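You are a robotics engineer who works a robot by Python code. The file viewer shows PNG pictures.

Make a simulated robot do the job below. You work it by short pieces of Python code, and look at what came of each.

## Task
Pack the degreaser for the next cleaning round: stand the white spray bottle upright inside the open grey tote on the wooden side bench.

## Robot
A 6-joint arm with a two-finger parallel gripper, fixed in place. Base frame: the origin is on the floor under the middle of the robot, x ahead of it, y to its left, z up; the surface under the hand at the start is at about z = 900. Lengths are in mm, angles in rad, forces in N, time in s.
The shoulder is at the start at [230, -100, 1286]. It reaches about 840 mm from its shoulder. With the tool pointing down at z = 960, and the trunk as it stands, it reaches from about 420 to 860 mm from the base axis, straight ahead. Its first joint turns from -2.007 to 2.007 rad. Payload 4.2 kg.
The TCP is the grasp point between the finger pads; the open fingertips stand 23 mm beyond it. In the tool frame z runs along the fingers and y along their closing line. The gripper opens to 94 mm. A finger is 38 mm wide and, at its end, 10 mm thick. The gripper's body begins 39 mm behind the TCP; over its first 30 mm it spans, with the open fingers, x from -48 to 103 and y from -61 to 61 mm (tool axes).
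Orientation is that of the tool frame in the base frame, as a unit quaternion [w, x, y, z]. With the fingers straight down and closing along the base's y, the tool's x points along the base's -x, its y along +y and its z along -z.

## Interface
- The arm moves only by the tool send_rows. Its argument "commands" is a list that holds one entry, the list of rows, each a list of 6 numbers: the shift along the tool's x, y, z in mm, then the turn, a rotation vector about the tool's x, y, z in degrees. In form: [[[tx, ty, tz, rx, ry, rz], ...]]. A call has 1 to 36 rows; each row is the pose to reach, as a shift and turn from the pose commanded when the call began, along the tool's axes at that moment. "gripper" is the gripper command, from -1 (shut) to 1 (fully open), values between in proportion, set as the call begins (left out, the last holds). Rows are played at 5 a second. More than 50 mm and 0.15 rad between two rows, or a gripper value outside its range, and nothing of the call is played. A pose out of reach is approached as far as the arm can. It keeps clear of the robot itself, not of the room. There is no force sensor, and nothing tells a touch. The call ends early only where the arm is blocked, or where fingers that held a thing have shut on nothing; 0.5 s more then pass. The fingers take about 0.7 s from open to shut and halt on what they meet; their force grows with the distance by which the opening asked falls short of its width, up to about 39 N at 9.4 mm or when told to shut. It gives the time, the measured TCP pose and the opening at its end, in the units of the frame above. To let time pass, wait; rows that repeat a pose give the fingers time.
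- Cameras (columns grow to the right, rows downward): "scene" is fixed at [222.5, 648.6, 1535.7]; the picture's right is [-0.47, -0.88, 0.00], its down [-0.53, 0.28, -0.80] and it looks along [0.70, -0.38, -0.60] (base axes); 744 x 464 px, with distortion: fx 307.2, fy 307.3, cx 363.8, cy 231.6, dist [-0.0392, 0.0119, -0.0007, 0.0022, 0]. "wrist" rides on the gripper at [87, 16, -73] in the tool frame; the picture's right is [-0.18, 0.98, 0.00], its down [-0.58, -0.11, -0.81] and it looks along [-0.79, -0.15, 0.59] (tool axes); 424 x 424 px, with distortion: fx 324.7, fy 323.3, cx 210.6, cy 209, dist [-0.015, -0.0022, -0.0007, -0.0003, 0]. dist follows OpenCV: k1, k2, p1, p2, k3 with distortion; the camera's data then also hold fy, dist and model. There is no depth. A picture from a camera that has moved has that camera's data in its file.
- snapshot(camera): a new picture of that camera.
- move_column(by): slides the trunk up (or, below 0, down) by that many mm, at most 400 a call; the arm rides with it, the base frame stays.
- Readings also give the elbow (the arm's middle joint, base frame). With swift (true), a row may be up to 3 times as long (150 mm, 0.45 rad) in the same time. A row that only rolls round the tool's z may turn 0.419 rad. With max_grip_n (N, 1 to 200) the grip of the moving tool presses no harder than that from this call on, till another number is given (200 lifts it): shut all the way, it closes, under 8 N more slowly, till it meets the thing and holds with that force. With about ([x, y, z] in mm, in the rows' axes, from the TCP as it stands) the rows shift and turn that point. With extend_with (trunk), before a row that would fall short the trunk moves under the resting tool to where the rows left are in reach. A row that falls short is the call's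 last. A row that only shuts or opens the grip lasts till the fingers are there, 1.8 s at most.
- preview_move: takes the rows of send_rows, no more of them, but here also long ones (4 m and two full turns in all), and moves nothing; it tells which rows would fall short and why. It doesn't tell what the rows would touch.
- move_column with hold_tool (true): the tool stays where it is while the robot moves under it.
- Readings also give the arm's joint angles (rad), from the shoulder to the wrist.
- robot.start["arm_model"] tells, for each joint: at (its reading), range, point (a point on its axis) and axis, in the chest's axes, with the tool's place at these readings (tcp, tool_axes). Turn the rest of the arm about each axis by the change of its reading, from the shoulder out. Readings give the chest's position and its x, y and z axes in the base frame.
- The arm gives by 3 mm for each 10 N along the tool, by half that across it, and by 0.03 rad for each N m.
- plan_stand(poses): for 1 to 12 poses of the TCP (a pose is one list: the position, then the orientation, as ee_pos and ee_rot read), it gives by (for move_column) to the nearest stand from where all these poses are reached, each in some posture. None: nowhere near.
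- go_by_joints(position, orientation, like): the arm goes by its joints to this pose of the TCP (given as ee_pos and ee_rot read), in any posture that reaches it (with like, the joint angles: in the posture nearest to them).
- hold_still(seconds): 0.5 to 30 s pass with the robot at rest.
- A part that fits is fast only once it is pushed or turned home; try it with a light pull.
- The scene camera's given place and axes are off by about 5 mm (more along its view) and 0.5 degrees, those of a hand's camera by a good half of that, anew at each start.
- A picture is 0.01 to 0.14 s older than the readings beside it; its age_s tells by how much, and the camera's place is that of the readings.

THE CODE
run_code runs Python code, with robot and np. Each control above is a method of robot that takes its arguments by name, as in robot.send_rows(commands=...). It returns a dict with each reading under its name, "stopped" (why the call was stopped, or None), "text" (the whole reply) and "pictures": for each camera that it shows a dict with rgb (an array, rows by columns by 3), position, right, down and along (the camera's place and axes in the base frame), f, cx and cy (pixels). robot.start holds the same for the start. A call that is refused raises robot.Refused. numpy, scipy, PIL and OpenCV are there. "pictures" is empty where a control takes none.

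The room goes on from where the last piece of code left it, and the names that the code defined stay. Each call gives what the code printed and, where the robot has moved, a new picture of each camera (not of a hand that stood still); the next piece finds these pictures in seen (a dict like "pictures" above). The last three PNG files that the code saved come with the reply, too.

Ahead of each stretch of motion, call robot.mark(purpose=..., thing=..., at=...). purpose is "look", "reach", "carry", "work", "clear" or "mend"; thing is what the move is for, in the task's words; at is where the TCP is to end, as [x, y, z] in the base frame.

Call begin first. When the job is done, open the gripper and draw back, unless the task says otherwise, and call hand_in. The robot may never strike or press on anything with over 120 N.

Request:
begin()

```text
The code runs in /workdir/runs/start0.
t: 0.0
ee_pos: [445.9, 231.4, 1272.7]
ee_rot: [0.0, 0.0, 1.0, 0.0]
opening: 94.0
joint angles: [-0.993, 0.272, 0.0, 1.965, 0.0, 0.904, 0.993]
elbow: [302.8, 6.5, 1613.3]
trunk travel left (down, up): [-881.0, 109.0]
chest position: [230.2, 0.2, 1285.8]
chest axes: [[1.0, 0.0002, 0.0], [-0.0002, 1.0, 0.0], [0.0, 0.0, 1.0]]
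at 0 s; pictures: scene, wrist
```

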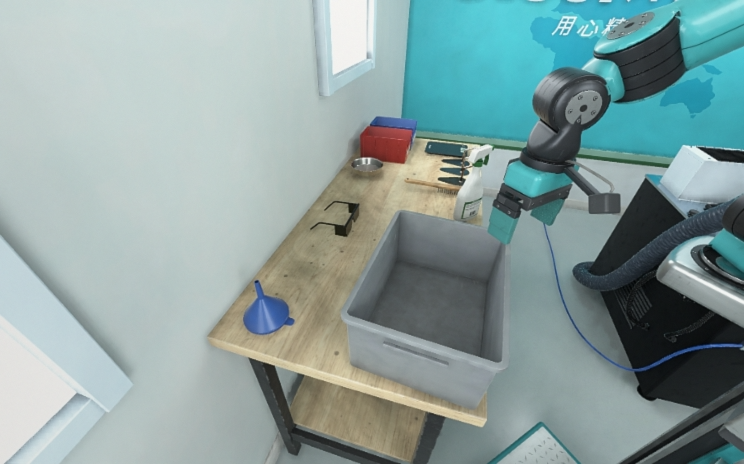

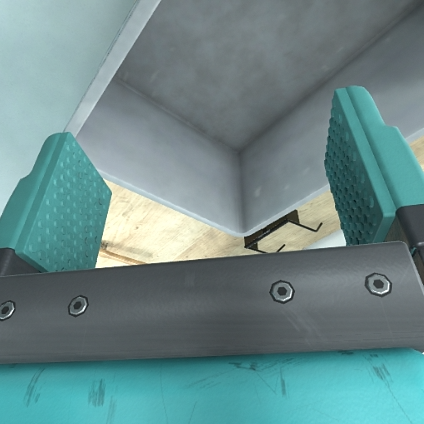

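```python
from PIL import Image
import cv2
s=robot.start
print(s.keys())
print(s['text'])
print(s['arm_model'])
for k,p in s['pictures'].items():
    print(k,{a:b for a,b in p.items() if a!='rgb'})
sc=s['pictures']['scene']
im=Image.fromarray(sc['rgb'])
im.resize((1488,928),Image.LANCZOS).save('full.png')
im.crop((420,125,540,245)).resize((960,960),Image.BICUBIC).save('bottle.png')
```

```text
dict_keys(['stopped', 'text', 't', 'ee_pos', 'ee_rot', 'opening', 'joint angles', 'elbow', 'trunk travel left (down, up)', 'chest position', 'chest axes', 'pictures', 'arm_model'])
t: 0.0
ee_pos: [445.9, 231.4, 1272.7]
ee_rot: [0.0, 0.0, 1.0, 0.0]
opening: 94.0
joint angles: [-0.993, 0.272, 0.0, 1.965, 0.0, 0.904, 0.993]
elbow: [302.8, 6.5, 1613.3]
trunk travel left (down, up): [-881.0, 109.0]
chest position: [230.2, 0.2, 1285.8]
chest axes: [[1.0, 0.0002, 0.0], [-0.0002, 1.0, 0.0], [0.0, 0.0, 1.0]]
{'at': [-0.99362, 0.27262, 0.0, 1.96437, 0.00017, 0.9046, 0.99309], 'range': [[-1.95477, 1.95477], [-0.31416, 2.70526], [0.0, 0.0], [0.03491, 2.56563], [-1.46608, 1.46608], [-2.00713, 2.00713], [-3.00197, 3.00197]], 'point': [[0.0, -100.0, -99.9], [-0.1, -100.0, 0.1], [15.4, -76.3, 101.1], [70.5, 8.4, 327.1], [183.3, 181.6, 211.1], [215.9, 231.7, 164.1], [215.9, 231.6, 94.1]], 'axis': [[0.0, 0.0, -1.0], [-0.838, 0.5457, 0.0], [0.0, 0.0, 0.0], [-0.838, 0.5457, 0.0], [-0.3372, -0.5179, -0.7862], [-0.8379, 0.5458, -0.0002], [0.0002, -0.0001, -1.0]], 'slides': [False, False, False, False, False, False, False], 'tcp': [215.9, 231.6, -12.9], 'tool_axes': [[-1.0, -0.0004, -0.0002], [-0.0004, 1.0, -0.0001], [0.0002, -0.0001, -1.0]]}
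scene {'position': array([ 222.5,  648.6, 1535.7]), 'right': array([-0.4727, -0.8812,  0.    ]), 'down': array([-0.5293,  0.2839, -0.7995]), 'along': array([ 0.7046, -0.3779, -0.6006]), 'f': 307.2, 'cx': 363.8, 'cy': 231.6, 'fy': 307.3, 'dist': array([-0.0392,  0.0119, -0.0007,  0.0022,  0.    ]), 'model': 'radial', 'age_s': 0.071}
wrist {'position': array([ 359. ,  247.7, 1346.5]), 'right': array([1.821e-01, 9.833e-01, 2.000e-04]), 'down': array([ 0.5813, -0.1077,  0.8066]), 'along': array([ 0.7931, -0.1468, -0.5911]), 'f': 324.7, 'cx': 210.6, 'cy': 209.0, 'fy': 323.3, 'dist': array([-0.015 , -0.0022, -0.0007, -0.0003,  0.    ]), 'model': 'radial', 'age_s': 0.036}
at 0 s; pictures: full.png, bottle.png
```

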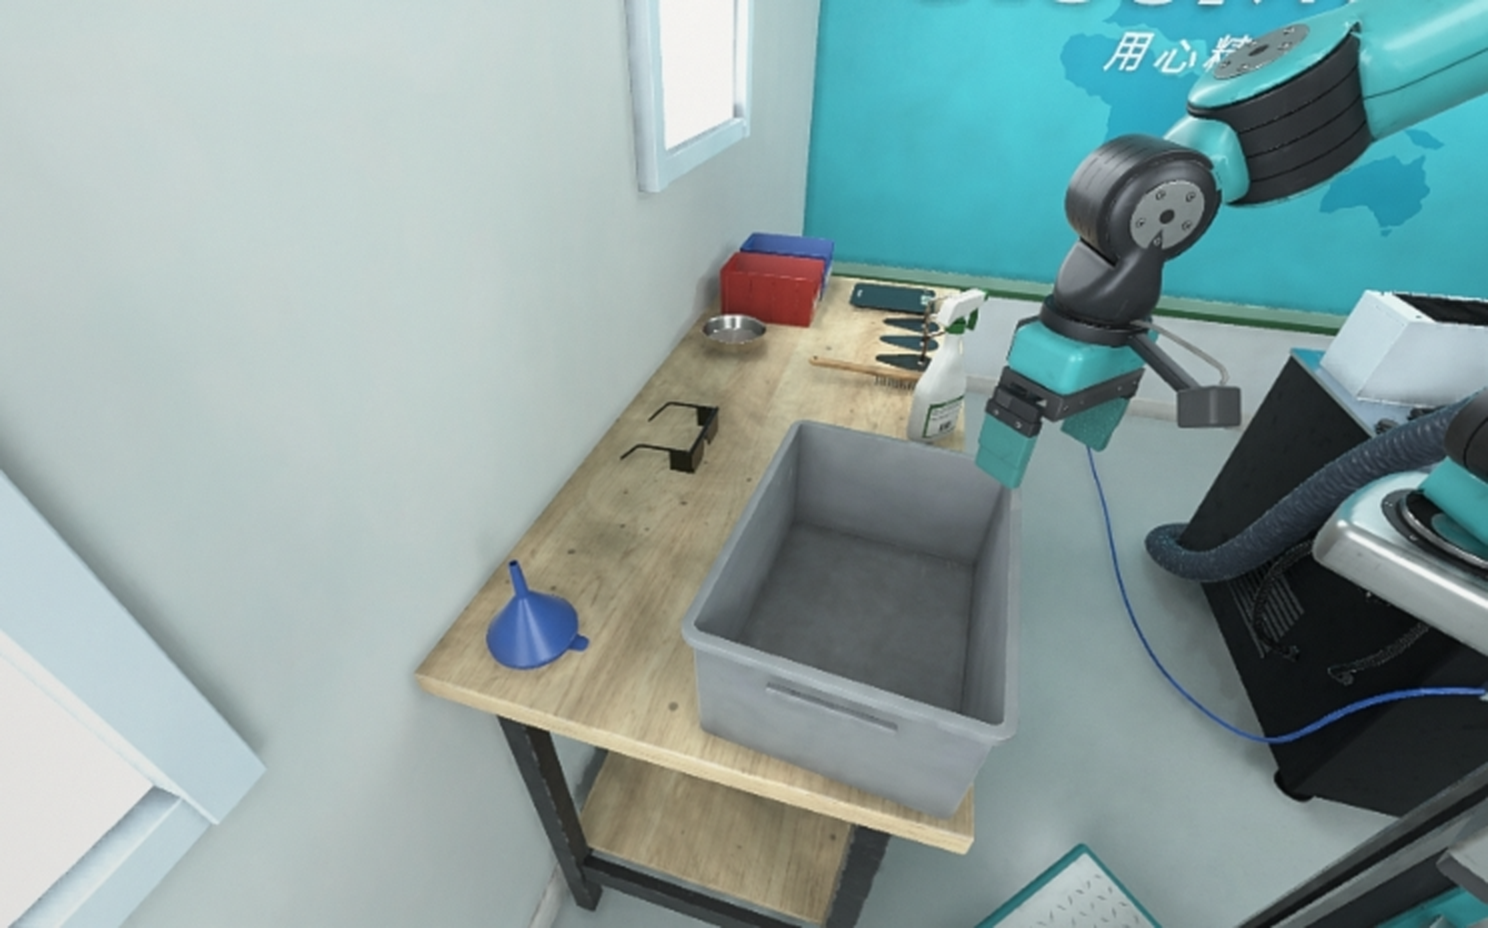

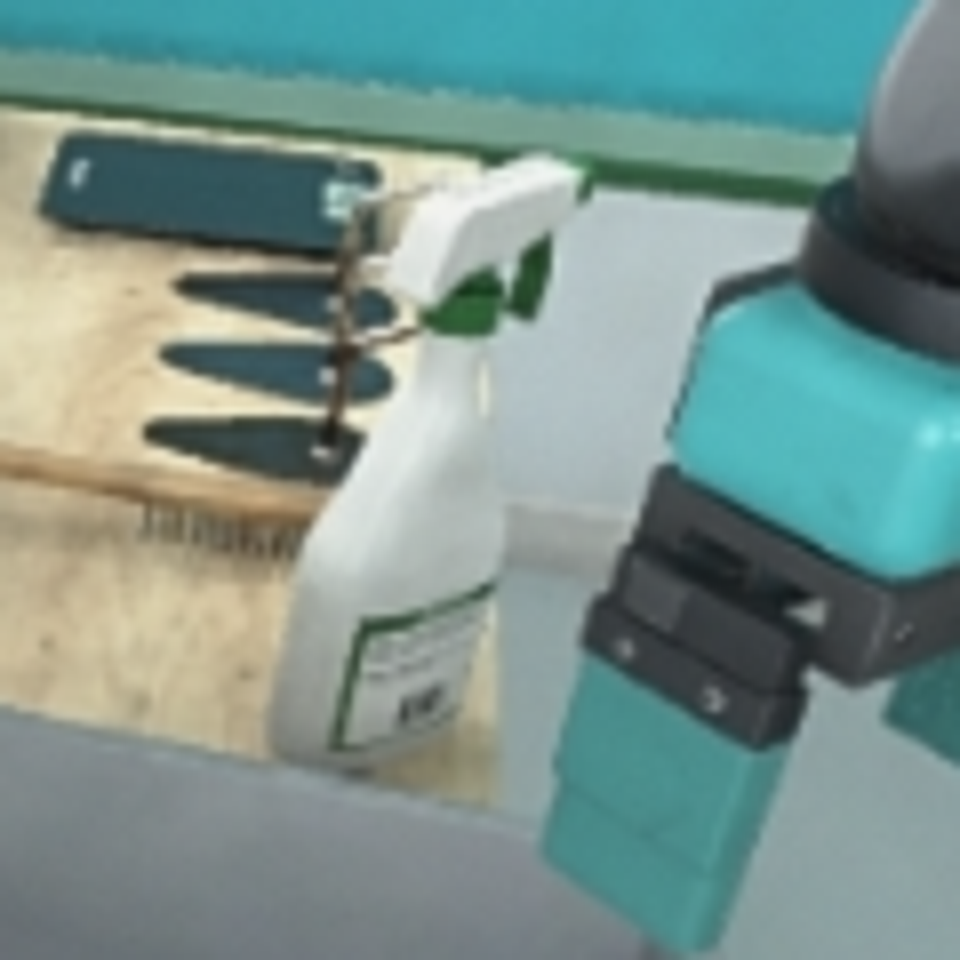

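```python
np.set_printoptions(precision=1,suppress=True)
def ray(c,u,v):
    K=np.array([[c['f'],0,c['cx']],[0,c['fy'],c['cy']],[0,0,1]])
    x,y=cv2.undistortPoints(np.array([[[u,v]]],float),K,np.array(c['dist'],float))[0,0]
    d=x*np.array(c['right'])+y*np.array(c['down'])+np.array(c['along'])
    return np.array(c['position'],float),d/np.linalg.norm(d)
def onz(c,u,v,z):
    o,d=ray(c,u,v); return o+d*(z-o[2])/d[2]
def proj(c,P):
    P=np.atleast_2d(np.array(P,float))-c['position']
    Q=np.c_[P@c['right'],P@c['down'],P@c['along']]
    K=np.array([[c['f'],0,c['cx']],[0,c['fy'],c['cy']],[0,0,1]])
    return cv2.projectPoints(Q,np.zeros(3),np.zeros(3),K,np.array(c['dist'],float))[0][:,0]
def tri(*rs):
    A=np.zeros((3,3));b=np.zeros(3)
    for o,d in rs:
        M=np.eye(3)-np.outer(d,d);A+=M;b+=M@o
    p=np.linalg.solve(A,b)
    return p,[round(float(np.linalg.norm(np.cross(p-o,d))),1) for o,d in rs]
def crop(c,box,scale,name,grid=10):
    from PIL import ImageDraw
    im=Image.fromarray(c['rgb']).crop(box).resize(((box[2]-box[0])*scale,(box[3]-box[1])*scale),Image.BICUBIC)
    d=ImageDraw.Draw(im)
    for u in range(-(-box[0]//grid)*grid,box[2],grid):
        x=(u-box[0]+.5)*scale; d.line([x,0,x,8],fill='red'); d.text((x+2,8),str(u),fill='red')
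        for v in range(-(-box[1]//grid)*grid,box[3],grid):
            y=(v-box[1]+.5)*scale; d.ellipse([x-1,y-1,x+1,y+1],fill='red')
    for v in range(-(-box[1]//grid)*grid,box[3],grid):
        y=(v-box[1]+.5)*scale; d.text((2,y-5),str(v),fill='red')
    im.save(name)
w0=s['pictures']['wrist']
for n,(u,v) in dict(benchNL=(208,336),benchNR=(486,419),benchFR=(481,145),benchR=(482,215),toteBL=(351,363),toteBR=(475,406),bottleL=(454,218),bottleN=(462,221),bottleR=(476,216),glass=(343,235)).items():
    print(n,onz(sc,u,v,900))
crop(sc,(330,195,530,425),5,'tote.png')
crop(w0,(0,0,424,300),3,'w0.png',20)
```

```text
benchNL [777.6 775.6 900. ]
benchNR [329.9 325.7 900. ]
benchFR [1367.  -704.7  900. ]
benchR [ 850.8 -187.9  900. ]
toteBL [556.4 501.9 900. ]
toteBR [358.  326.9 900. ]
bottleL [885. -82. 900.]
bottleN [856.5 -94.6 900. ]
bottleR [ 856.5 -163.2  900. ]
glass [984.7 320.  900. ]
at 0 s; pictures: tote.png, w0.png
```

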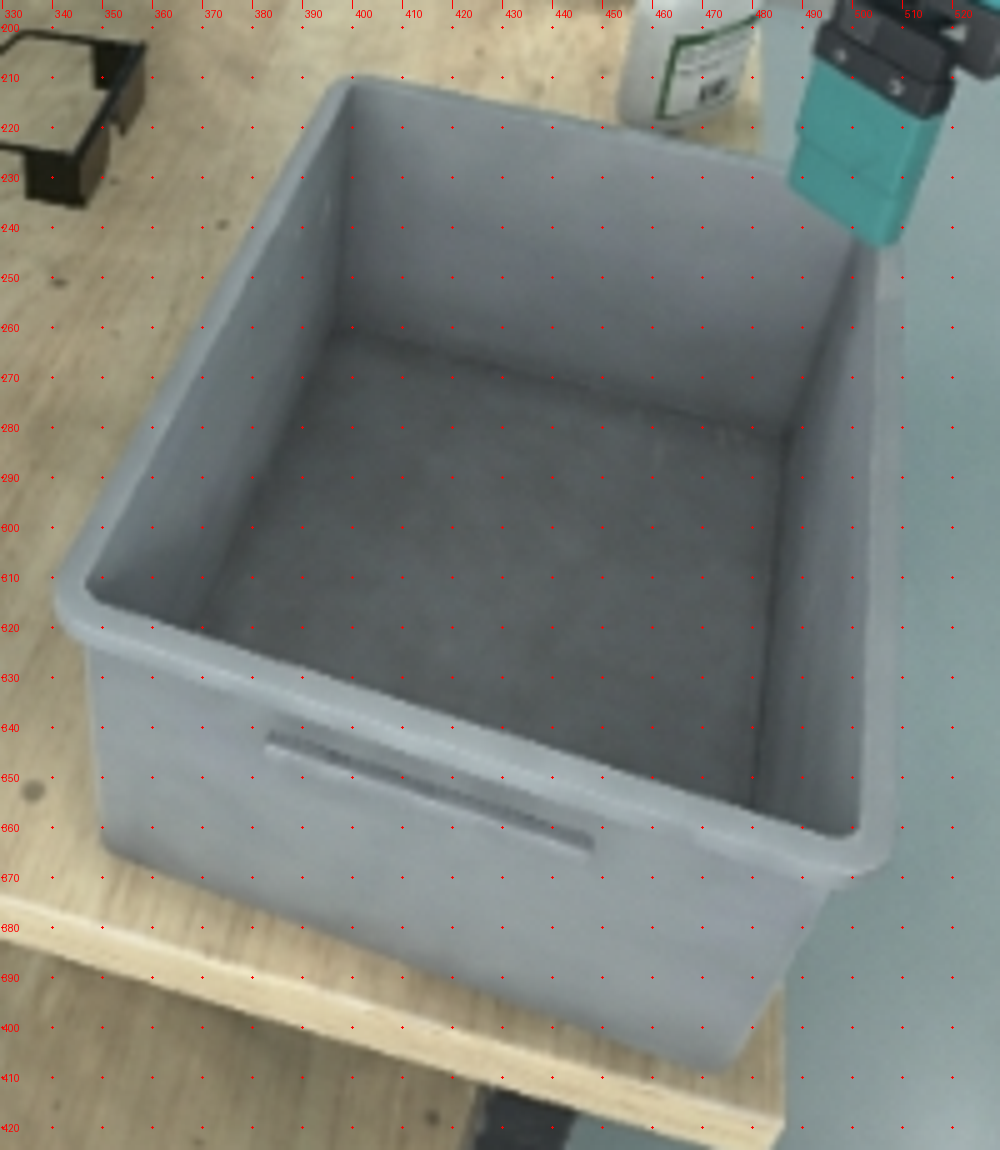

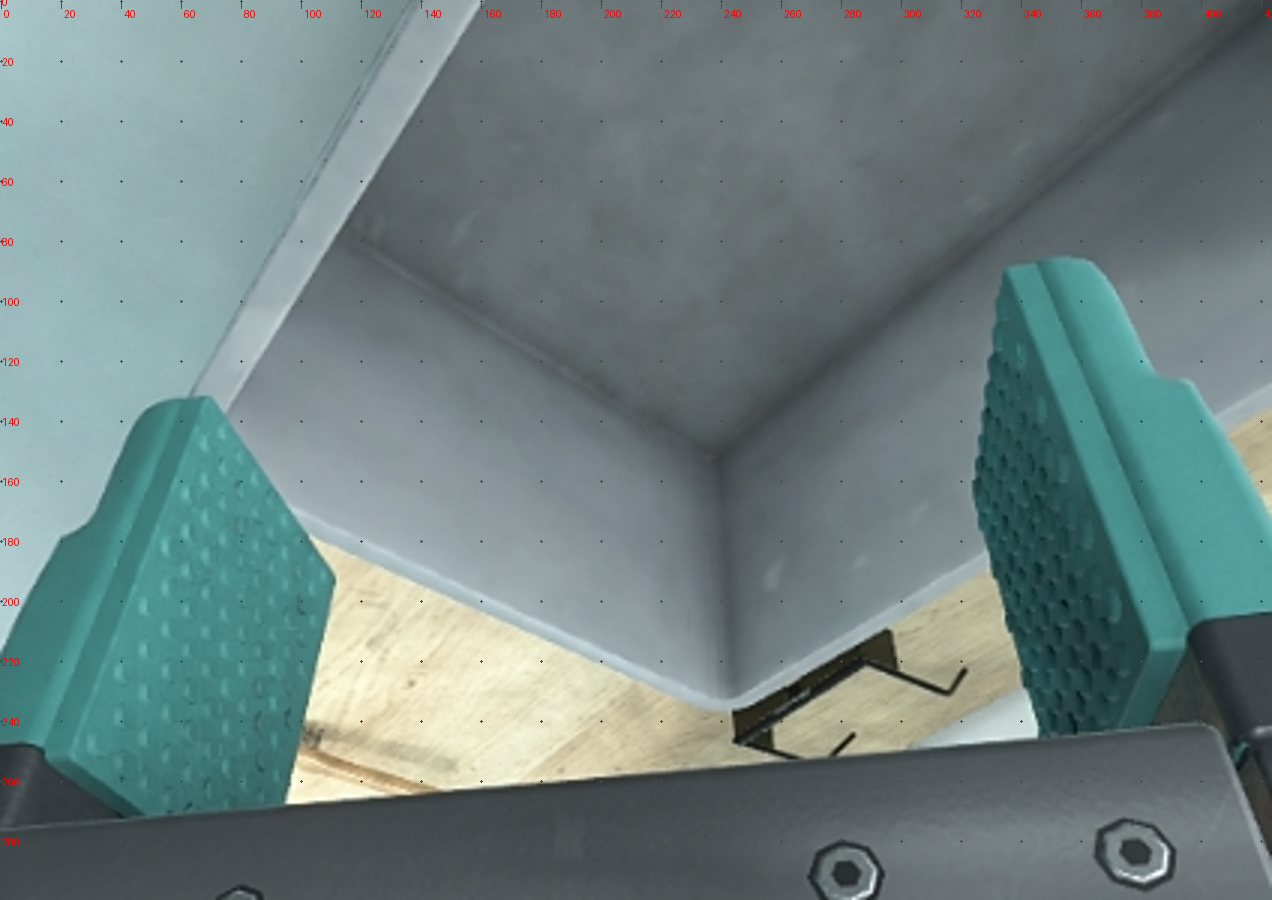

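```python
print('floor corner',tri(ray(sc,396,260.5),ray(w0,237,152)))
print('rim corner',tri(ray(sc,399,210),ray(w0,242,235)))
print('glasses tip',tri(ray(sc,311,228),ray(w0,321,223)))
for z in (1060,1070,1080):
    print(z,[onz(sc,u,v,z) for u,v in ((399.5,211),(345,313),(502,364),(504,240))])
print([onz(sc,u,v,903) for u,v in ((396,260.5),(487,281.5),(369,319),(480,354))])
crop(sc,(440,135,510,230),11,'b.png',5)
for n,(u,v) in dict(neck=(477.5,168),top=(487,144.5),back=(470,158),nozzle=(493,147)).items():
    for z in (1080,1100,1120,1140,1160,1180):
        print(n,z,onz(sc,u,v,z))
```

```text
floor corner (array([811. , 217. , 877.6]), [0.7, 0.7])
rim corner (array([ 819.9,  215.3, 1063.3]), [0.4, 0.4])
glasses tip (array([1085.6,  398.7,  889.6]), [1.6, 1.6])
1060 [array([ 818.3,  214.4, 1060. ]), array([ 569.4,  503.4, 1060. ]), array([ 352.1,  320.7, 1060. ]), array([ 584. ,   57.2, 1060. ])]
1070 [array([ 805.8,  223.5, 1070. ]), array([ 562.1,  506.5, 1070. ]), array([ 349.4,  327.6, 1070. ]), array([ 576.4,   69.6, 1070. ])]
1080 [array([ 793.3,  232.6, 1080. ]), array([ 554.8,  509.5, 1080. ]), array([ 346.6,  334.5, 1080. ]), array([ 568.8,   82.1, 1080. ])]
[array([789.1, 233.4, 903. ]), array([592.6,  54.6, 903. ]), array([639. , 410.7, 903. ]), array([436. , 237.3, 903. ])]
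neck 1080 [ 892.8 -153.1 1080. ]
neck 1100 [ 863.4 -117.9 1100. ]
neck 1120 [ 833.9  -82.7 1120. ]
neck 1140 [ 804.5  -47.5 1140. ]
neck 1160 [ 775.1  -12.3 1160. ]
neck 1180 [ 745.7   22.9 1180. ]
top 1080 [1035.7 -347.1 1080. ]
top 1100 [1000.  -303.4 1100. ]
top 1120 [ 964.4 -259.7 1120. ]
top 1140 [ 928.7 -216.  1140. ]
top 1160 [ 893.  -172.3 1160. ]
top 1180 [ 857.3 -128.6 1180. ]
back 1080 [ 967.9 -190.6 1080. ]
back 1100 [ 935.2 -153.8 1100. ]
back 1120 [ 902.5 -116.9 1120. ]
back 1140 [ 869.8  -80.1 1140. ]
back 1160 [ 837.1  -43.3 1160. ]
back 1180 [ 804.4   -6.5 1180. ]
nozzle 1080 [1005.4 -348.3 1080. ]
nozzle 1100 [ 971.1 -304.5 1100. ]
nozzle 1120 [ 936.7 -260.8 1120. ]
nozzle 1140 [ 902.3 -217.  1140. ]
nozzle 1160 [ 868.  -173.3 1160. ]
nozzle 1180 [ 833.6 -129.5 1180. ]
at 0 s; pictures: b.png
```

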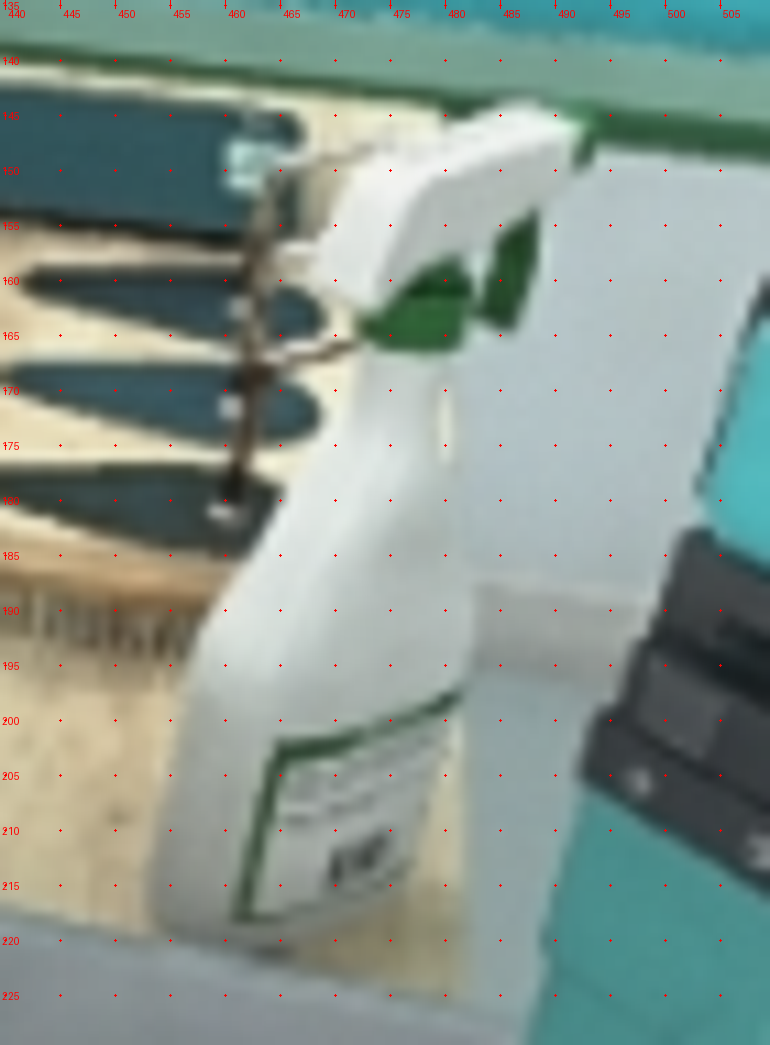

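```python
from scipy.spatial.transform import Rotation as Rot, Slerp
R0=Rot.from_quat([0,1,0,0])
def Ryaw(deg): return Rot.from_euler('z',deg,degrees=True)*R0
def q(R): x,y,z,w=R.as_quat(); return [float(w),float(x),float(y),float(z)]
cmdP=np.array(s['ee_pos'],float); cmdR=R0
def rows_for(poses):
    return [[*map(float,cmdR.inv().apply(np.array(p)-cmdP)),*map(float,(cmdR.inv()*R).as_rotvec(degrees=True))] for p,R in poses]
def play(poses,**kw):
    global cmdP,cmdR
    r=robot.send_rows(commands=[rows_for(poses)],**kw)
    print(r['text'])
    if r['stopped'] is None: cmdP=np.array(poses[-1][0],float); cmdR=poses[-1][1]
    else:
        cmdP=np.array(r['ee_pos']); w,x,y,z=r['ee_rot']; cmdR=Rot.from_quat([x,y,z,w])
    return r
def ease(n):
    t=np.arange(1,n+1)/n; return (1-np.cos(np.pi*t))/2
def line(P,R,n):
    sl=Slerp([0,1],Rot.concatenate([cmdR,R]))
    return [(cmdP+(np.array(P)-cmdP)*a,sl(min(a,1))) for a in ease(n)]
for x in (860,875,885,895,910):
    print(x,robot.preview_move(commands=[rows_for([((750,-20,1285),Ryaw(-45)),((x-5,-130,1200),Ryaw(-90)),((x,-130,1135),Ryaw(-90))])])['text'])
    print(robot.plan_stand(poses=[[x,-130,1135,*q(Ryaw(-90))],[x-3,-130,1200,*q(Ryaw(-90))]])['text'])
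```

```text
860 every row is in reach
by: None
875 every row is in reach
by: None
885 every row is in reach
by: None
895 every row is in reach
by: None
910 would fall short: row 2, 3 (row 2: the arm is stretched; short by 23.0 mm and 0.087 rad; no clear posture reaches the last pose from here; it does with the tool turned by [0.0, -0.524, 0.0] rad about the base axes; with extend_with the robot looks for a place from which the rows are in reach)
by: None
at 0 s; pictures: scene, wrist
```

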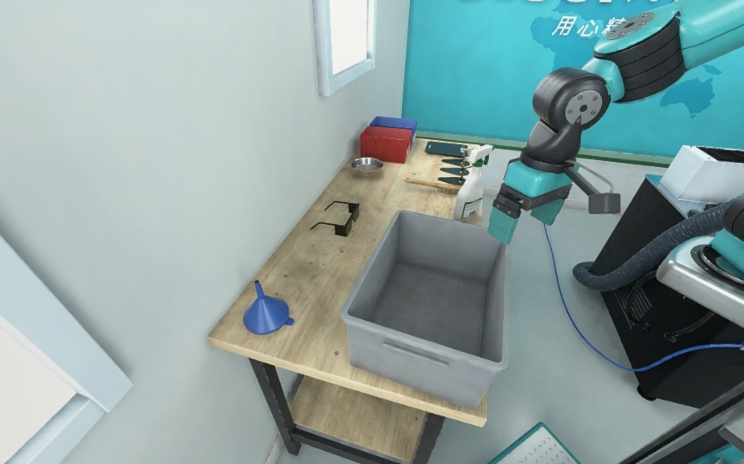

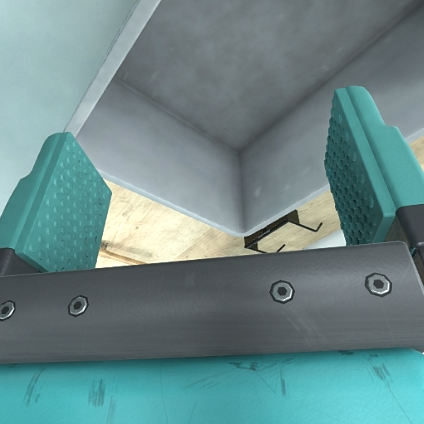

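```python
robot.mark(purpose='reach',thing='white spray bottle',at=[715,5,1278])
r=play(line((715,5,1278),Ryaw(-38),13))
```

```text
t: 3.0
ee_pos: [714.6, 4.8, 1278.3]
ee_rot: [-0.001, 0.323, 0.946, 0.0]
opening: 94.0
joint angles: [-0.213, 0.518, 0.0, 1.55, 0.0, 1.075, 0.873]
elbow: [431.7, -56.3, 1573.3]
joints allow a turn about the tool's z of: [2.094, -3.84]
trunk travel left (down, up): [-881.0, 109.0]
chest position: [230.0, 0.2, 1285.8]
chest axes: [[1.0, 0.0, 0.0], [0.0, 1.0, 0.0], [0.0, 0.0, 1.0]]
at 3 s; pictures: scene, wrist
```

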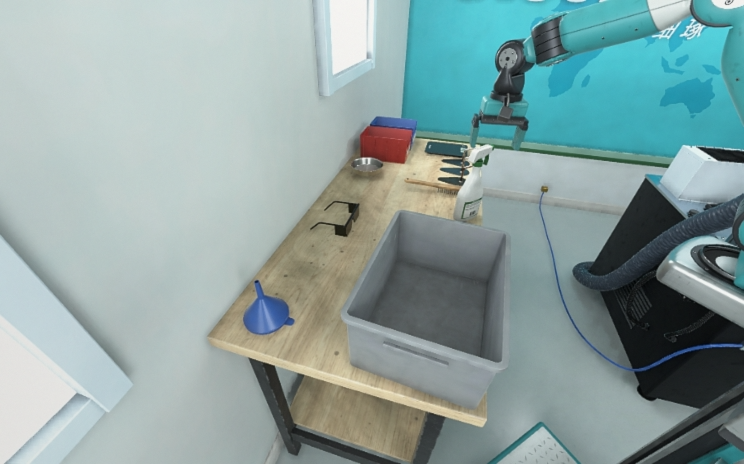

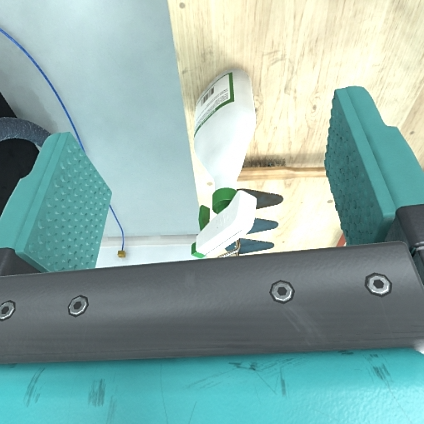

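```python
w1=seen['wrist']; s1=seen['scene']
print({a:b for a,b in w1.items() if a!='rgb'})
crop(w1,(170,55,290,175),8,'a.png',10)
crop(w1,(175,165,285,270),9,'b.png',10)
crop(s1,(440,85,550,240),7,'c.png',10)
```

```text
{'position': array([ 654. ,   70. , 1352.4]), 'right': array([ 0.7,  0.7, -0. ]), 'down': array([ 0.4, -0.4,  0.8]), 'along': array([ 0.5, -0.6, -0.6]), 'f': 324.7, 'cx': 210.6, 'cy': 209.0, 'fy': 323.3, 'dist': array([-0., -0., -0., -0.,  0.]), 'model': 'radial', 'age_s': 0.04}
at 3 s; pictures: a.png, b.png, c.png
```

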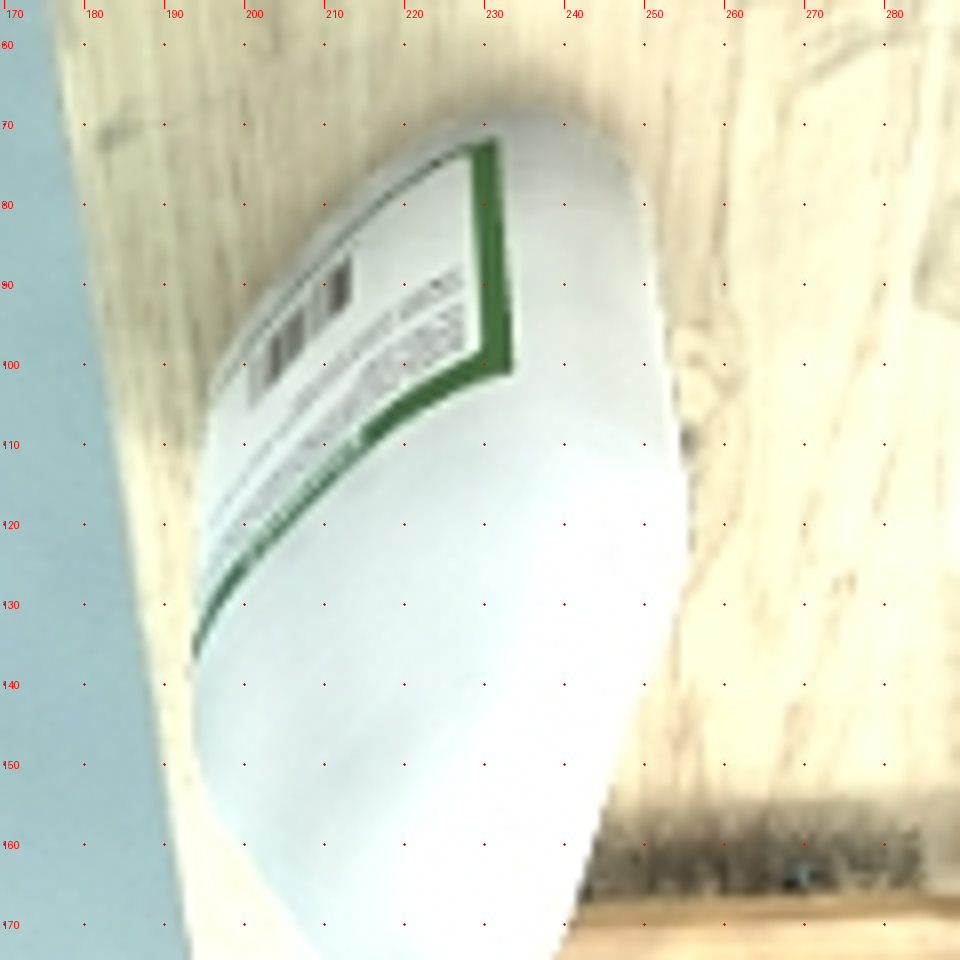

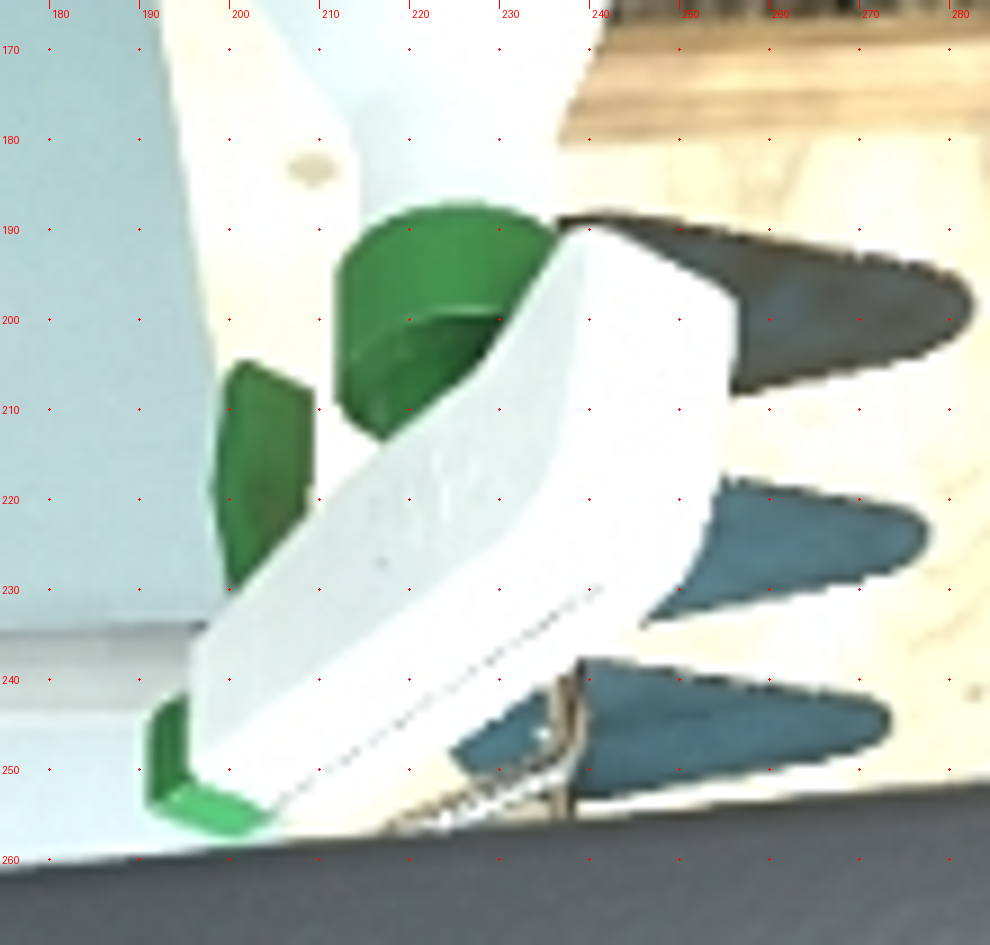

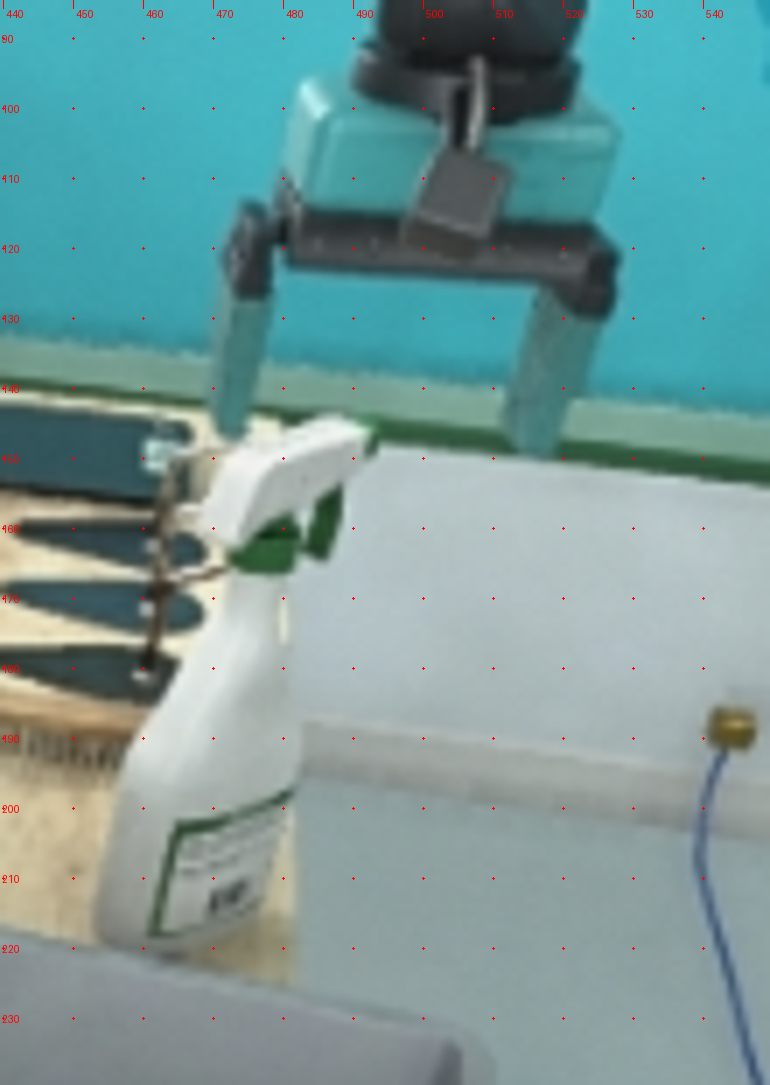

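```python
pairs=dict(labelBL=((461,218.2),(231.5,71.8)),labelTL=((464.6,202),(233.5,101.2)),barcode=((471.8,213.2),(208,94)),
 trigtip=((484.5,164),(205,206)),nozzle=((493.7,146),(191.3,253.8)),rearR=((473.3,163),(239,189.5)),rearL=((467.8,160),(256,197.5)),
 collarB=((476.5,166.4),(225.5,187)),tip1=((437.7,178.6),(282.5,198.5)),tip2=((439.6,168.8),(277.7,224)),tip3=((441.2,160.2),(273.5,244.5)),valve=((544,188.6),(121.5,253.8)))
for n,(a,b) in pairs.items(): print(n,tri(ray(s1,*a),ray(w1,*b)))
# finger tips check
Rm=cmdR
for y in (-52,52): print(proj(s1,np.array(r['ee_pos'])+Rm.apply([0,y,23])))
for x in (-19,19):
  for y in (47,57): print(proj(sc,np.array(s['ee_pos'])+R0.apply([x,y,23])))
for z in (880,890,900):
    print(z,[onz(w1,u,v,z) for u,v in ((236,67.5),(249,77),(214,78),(196,103))])
for z in (1140,1150,1160,1170):
    a,b=onz(w1,241,230,z),onz(w1,205,254.5,z); print(z,a,b,np.degrees(np.arctan2(*(b-a)[1::-1])))
```

```text
labelBL (array([ 861.6, -104.3,  902.6]), [8.2, 8.2])
labelTL (array([ 865.2, -107.7,  968.4]), [8.1, 8.1])
barcode (array([ 855.3, -148.9,  914.8]), [8.8, 8.8])
trigtip (array([ 897.6, -202.8, 1079.9]), [8.4, 8.4])
nozzle (array([ 906.7, -240. , 1136.6]), [9.3, 9.3])
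rearR (array([ 887.2, -130.3, 1102. ]), [6.8, 6.8])
rearL (array([ 912.3, -127.1, 1103.4]), [5.7, 5.7])
collarB (array([ 885.4, -149.6, 1086.4]), [8.0, 8.0])
tip1 (array([1205.1, -277.7,  864.2]), [5.2, 5.2])
tip2 (array([1294.9, -363.9,  857.3]), [5.2, 5.2])
tip3 (array([1392.1, -457. ,  845.9]), [5.6, 5.6])
valve (array([ 1522.6, -1815.1,   269.9]), [13.6, 13.6])
[[520.3 144.9]]
[[477. 142.]]
[[498.  228.6]]
[[493.5 230.3]]
[[517.7 241.8]]
[[513.1 243.8]]
880 [array([ 864.8, -107.9,  880. ]), array([ 891.6, -105.5,  880. ]), array([ 851.5, -143.7,  880. ]), array([ 859.9, -198.7,  880. ])]
890 [array([ 860.4, -104.2,  890. ]), array([ 886.6, -101.8,  890. ]), array([ 847.3, -139.2,  890. ]), array([ 855.6, -193. ,  890. ])]
900 [array([ 855.9, -100.4,  900. ]), array([881.5, -98.1, 900. ]), array([ 843.1, -134.7,  900. ]), array([ 851.2, -187.3,  900. ])]
1140 [ 902.7 -153.8 1140. ] [ 911.  -230.1 1140. ] -83.78821489583068
1150 [ 891.  -143.3 1150. ] [ 898.9 -216.  1150. ] -83.78821489583079
1160 [ 879.3 -132.8 1160. ] [ 886.8 -201.9 1160. ] -83.78821489583072
1170 [ 867.6 -122.2 1170. ] [ 874.7 -187.7 1170. ] -83.78821489583075
at 3 s; pictures: none, as the robot has not moved
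```

```python
from scipy.optimize import least_squares
def corr(c,p):
    A=np.c_[c['right'],c['down'],c['along']]
    B=A@Rot.from_rotvec(np.radians(p[3:6])).as_matrix()
    d=dict(c); d['position']=c['position']+A@p[:3]; d['right'],d['down'],d['along']=B.T
    return d
cams={'s':(s1,0),'w0':(w0,1),'w1':(w1,1)}
obs={n:{'s':a,'w1':b} for n,(a,b) in pairs.items() if n!='collarB'}
obs['floor']={'s':(396,260.5),'w0':(237,152)}
obs['rim']={'s':(399,210),'w0':(242,235)}
obs['gl']={'s':(311,228),'w0':(321,223)}
def rotof(r): w,x,y,z=r['ee_rot']; return Rot.from_quat([x,y,z,w])
r1=r
known=[('s',np.array(r1['ee_pos'])+rotof(r1).apply([0,-52,23]),(515.6,149)),('s',np.array(r1['ee_pos'])+rotof(r1).apply([0,52,23]),(472.5,146)),
       ('s',np.array(s['ee_pos'])+R0.apply([0,55,23]),(497,238.7))]
def ba(extra=None):
    names=list(obs)
    X0=np.array([tri(*[ray(cams[k][0],*uv) for k,uv in obs[n].items()])[0] for n in names])
    def res(p):
        C={k:corr(c,p[6*i:6*i+6]) for k,(c,i) in cams.items()}
        X=p[12:].reshape(-1,3); e=[p[:6]/[5,5,8,.5,.5,.5],p[6:12]/[3,3,4,.3,.3,.3]]
        for n,x in zip(names,X):
            for k,uv in obs[n].items(): e.append((proj(C[k],x)[0]-uv)/(0.7 if k=='s' else 1.0))
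        for k,x,uv in known: e.append((proj(C[k],x)[0]-uv)/(1.2 if k=='s' else 4))
        if extra: e.append(extra(C,dict(zip(names,X))))
        return np.concatenate(e)
    o=least_squares(res,np.r_[np.zeros(12),X0.ravel()],loss='soft_l1',x_scale='jac')
    sd=np.sqrt(np.diag(np.linalg.inv(o.jac.T@o.jac)))
    print(np.round(o.x[:12],2).tolist(),o.cost)
    for n,x,d in zip(names,o.x[12:].reshape(-1,3),sd[12:].reshape(-1,3)): print(n,x,d)
    return {k:corr(c,o.x[6*i:6*i+6]) for k,(c,i) in cams.items()},dict(zip(names,o.x[12:].reshape(-1,3))),o.x[:12]
C,X,pc=ba()
for z in (880,890,900):
    print(z,[onz(C['s'],u,v,z) for u,v in ((208,336),(486,419),(481,145),(482,215))],[onz(C['w1'],u,v,z) for u,v in ((176,55),(193.5,174))])
for y in (-47,47):
    for x in (-19,19): print(x,y,proj(w0,np.array(s['ee_pos'])+R0.apply([x,y,23])),proj(C['w0'],np.array(s['ee_pos'])+R0.apply([x,y,23])))
```

```text
[2.71, -1.87, -7.53, 0.17, 0.45, -0.16, 4.89, 1.27, -0.7, -0.28, 0.03, 0.03] 4.04407670254616
labelBL [ 853.5 -101.1  920. ] [5.1 4.7 7.2]
labelTL [ 854.9 -102.3  986.9] [5.1 4.9 6.6]
barcode [ 847.4 -145.2  931.5] [5.2 5.4 7.5]
trigtip [ 877.3 -183.7 1103.5] [8.  9.4 7.9]
nozzle [ 879.  -210.5 1162.1] [12.7 16.4 10.1]
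rearR [ 864.5 -111.8 1127. ] [6.6 6.6 6.4]
rearL [ 885.2 -106.  1130.8] [7.  6.4 6.3]
tip1 [1163.  -250.5  904.3] [13.5  9.9 11.5]
tip2 [1236.9 -323.4  905.4] [17.4 13.3 13.3]
tip3 [1314.7 -399.8  903. ] [23.  18.1 15.8]
valve [ 1602.6 -1997.    194.2] [ 91.4 184.1  98.7]
floor [784.4 223.9 909.9] [7.1 4.  8.5]
rim [ 794.  222. 1085.] [6.2 3.6 5.2]
gl [1055.3  396.7  914.8] [11.9  4.6  9.3]
880 [array([793.7, 772.8, 880. ]), array([327.1, 305.6, 880. ]), array([1419.2, -792. ,  880. ]), array([ 872.5, -238.4,  880. ])] [array([ 790.1, -153.1,  880. ]), array([ 978.3, -341.7,  880. ])]
890 [array([785. , 770.9, 890. ]), array([325.4, 310.8, 890. ]), array([1401. , -770.3,  890. ]), array([ 862.6, -225. ,  890. ])] [array([ 787.3, -148.3,  890. ]), array([ 971.5, -333. ,  890. ])]
900 [array([776.3, 769.1, 900. ]), array([323.8, 316. , 900. ]), array([1382.9, -748.5,  900. ]), array([ 852.7, -211.6,  900. ])] [array([ 784.5, -143.6,  900. ]), array([ 964.7, -324.2,  900. ])]
-19 -47 [[118.  188.2]] [[107.7 184. ]]
19 -47 [[ 76.4 123.8]] [[ 63.7 119.4]]
-19 47 [[327.8 162.2]] [[315.5 157.8]]
19 47 [[339.6  82.4]] [[324.   77.5]]
at 3 s; pictures: none, as the robot has not moved
```

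```python
path=line((864,-112,1222),Ryaw(-84),11)
print(robot.preview_move(commands=[rows_for(path)])['text'])
robot.mark(purpose='reach',thing='white spray bottle',at=[864,-112,1222])
r2=play(path)
```

```text
every row is in reach
t: 5.7
ee_pos: [865.1, -110.8, 1224.4]
ee_rot: [0.0, 0.67, 0.743, -0.001]
opening: 94.0
joint angles: [0.014, 1.066, 0.0, 0.695, 0.021, 1.382, 1.435]
elbow: [553.7, -103.1, 1423.3]
joints allow a turn about the tool's z of: [1.571, -4.363]
trunk travel left (down, up): [-881.0, 109.0]
chest position: [230.3, 0.1, 1285.8]
chest axes: [[1.0, 0.0, -0.0001], [0.0, 1.0, 0.0001], [0.0001, -0.0001, 1.0]]
at 6 s; pictures: scene, wrist
```

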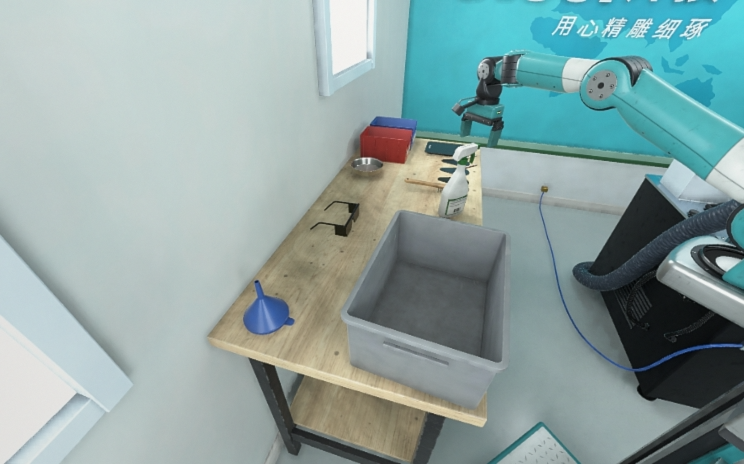

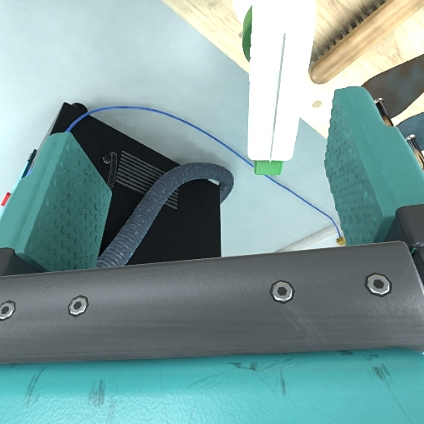

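```python
w2=seen['wrist']; s2=seen['scene']
a=robot.snapshot(camera='scene'); b=robot.snapshot(camera='wrist')
print(a['text'])
s2b=a['pictures']['scene']; w2b=b['pictures']['wrist']
crop(s2,(420,85,530,240),6,'a.png',10)
crop(s2b,(420,85,530,240),6,'b.png',10)
A=Image.open('a.png');B=Image.open('b.png');M=Image.new('RGB',(A.width*2,A.height));M.paste(A,(0,0));M.paste(B,(A.width,0));M.save('a.png')
crop(w2b,(200,0,424,260),4,'b.png',10)
crop(s2b,(425,135,495,230),11,'c.png',5)
```

```text
taken
at 8 s; pictures: a.png, b.png, c.png
```

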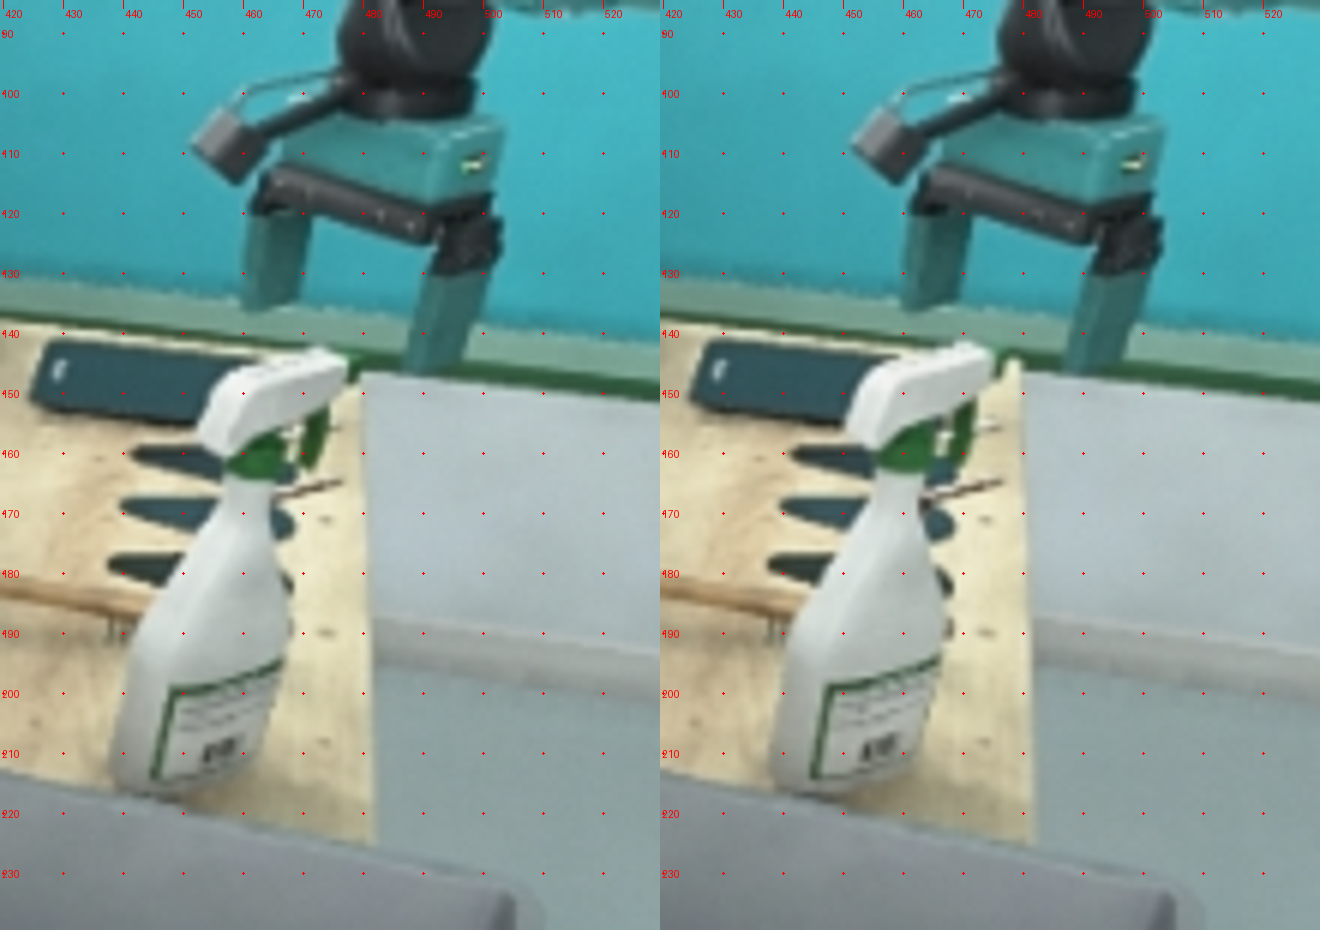

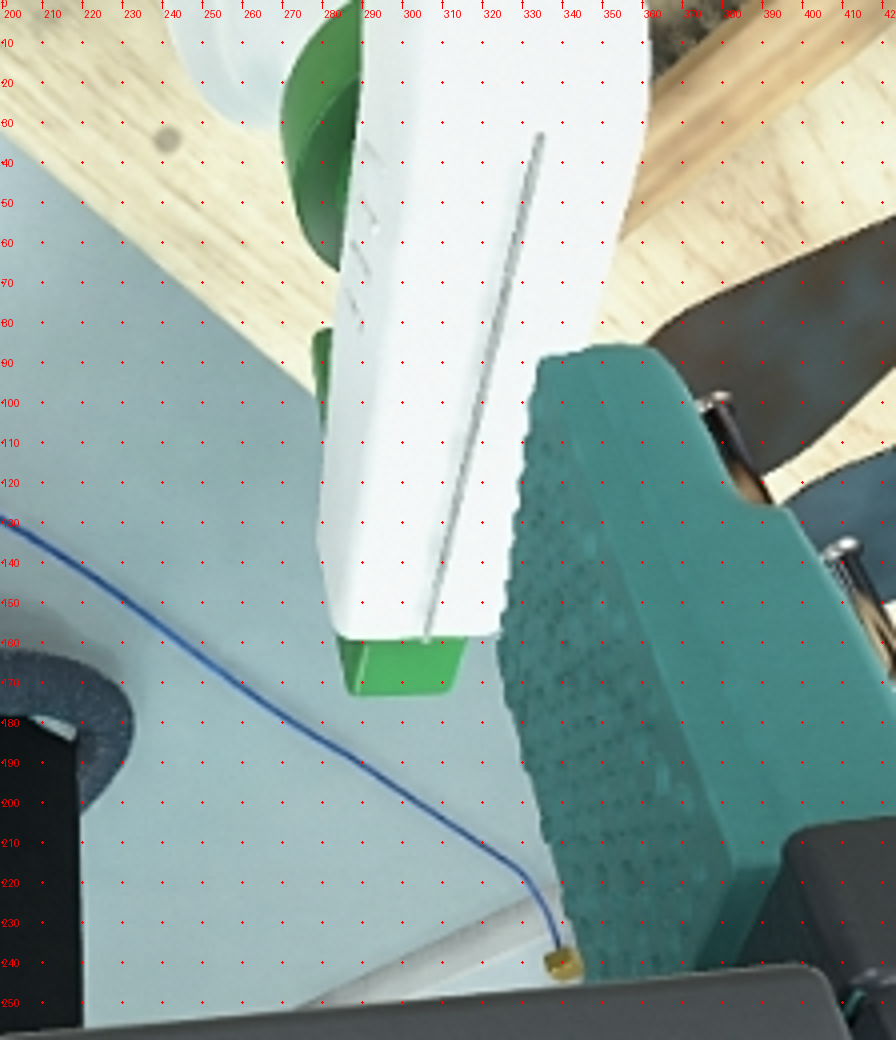

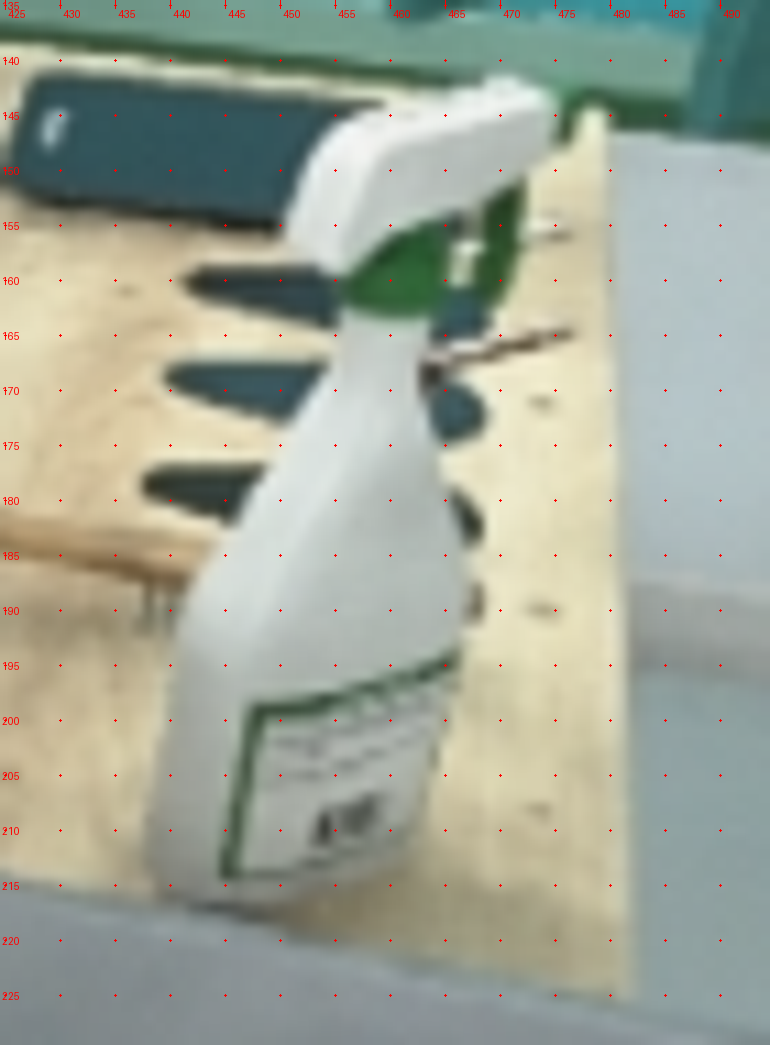

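```python
import time
ims=[]
for i in range(3):
    b=robot.snapshot(camera='wrist'); ims.append(b['pictures']['wrist']); time.sleep(0.3)
s2c=robot.snapshot(camera='scene')['pictures']['scene']
def green(c):
    a=c['rgb'].astype(int)[150:185,240:322]; m=(a[...,1]>a[...,0]+40)&(a[...,1]>a[...,2]+30); v,u=np.nonzero(m); return u.mean()+240,v.mean()+150
print([green(c) for c in [w2,w2b]+ims])
w2c=ims[-1]
print(w2['position'],w2b['position'],w2c['position'])
crop(w2c,(0,0,424,280),3,'a.png',20)
crop(w1,(0,0,424,280),3,'b.png',20)
crop(s2c,(395,110,565,240),7,'c.png',10)
```

```text
[(np.float64(268.029702970297), np.float64(167.0742574257426)), (np.float64(300.453431372549), np.float64(166.06372549019608)), (np.float64(300.27980535279806), np.float64(166.0)), (np.float64(300.4246913580247), np.float64(166.0395061728395)), (np.float64(300.3123486682809), np.float64(165.9951573849879))]
[ 872.   -22.9 1296. ] [ 871.8  -22.8 1296.2] [ 871.8  -22.8 1296.2]
at 8 s; pictures: a.png, b.png, c.png
```

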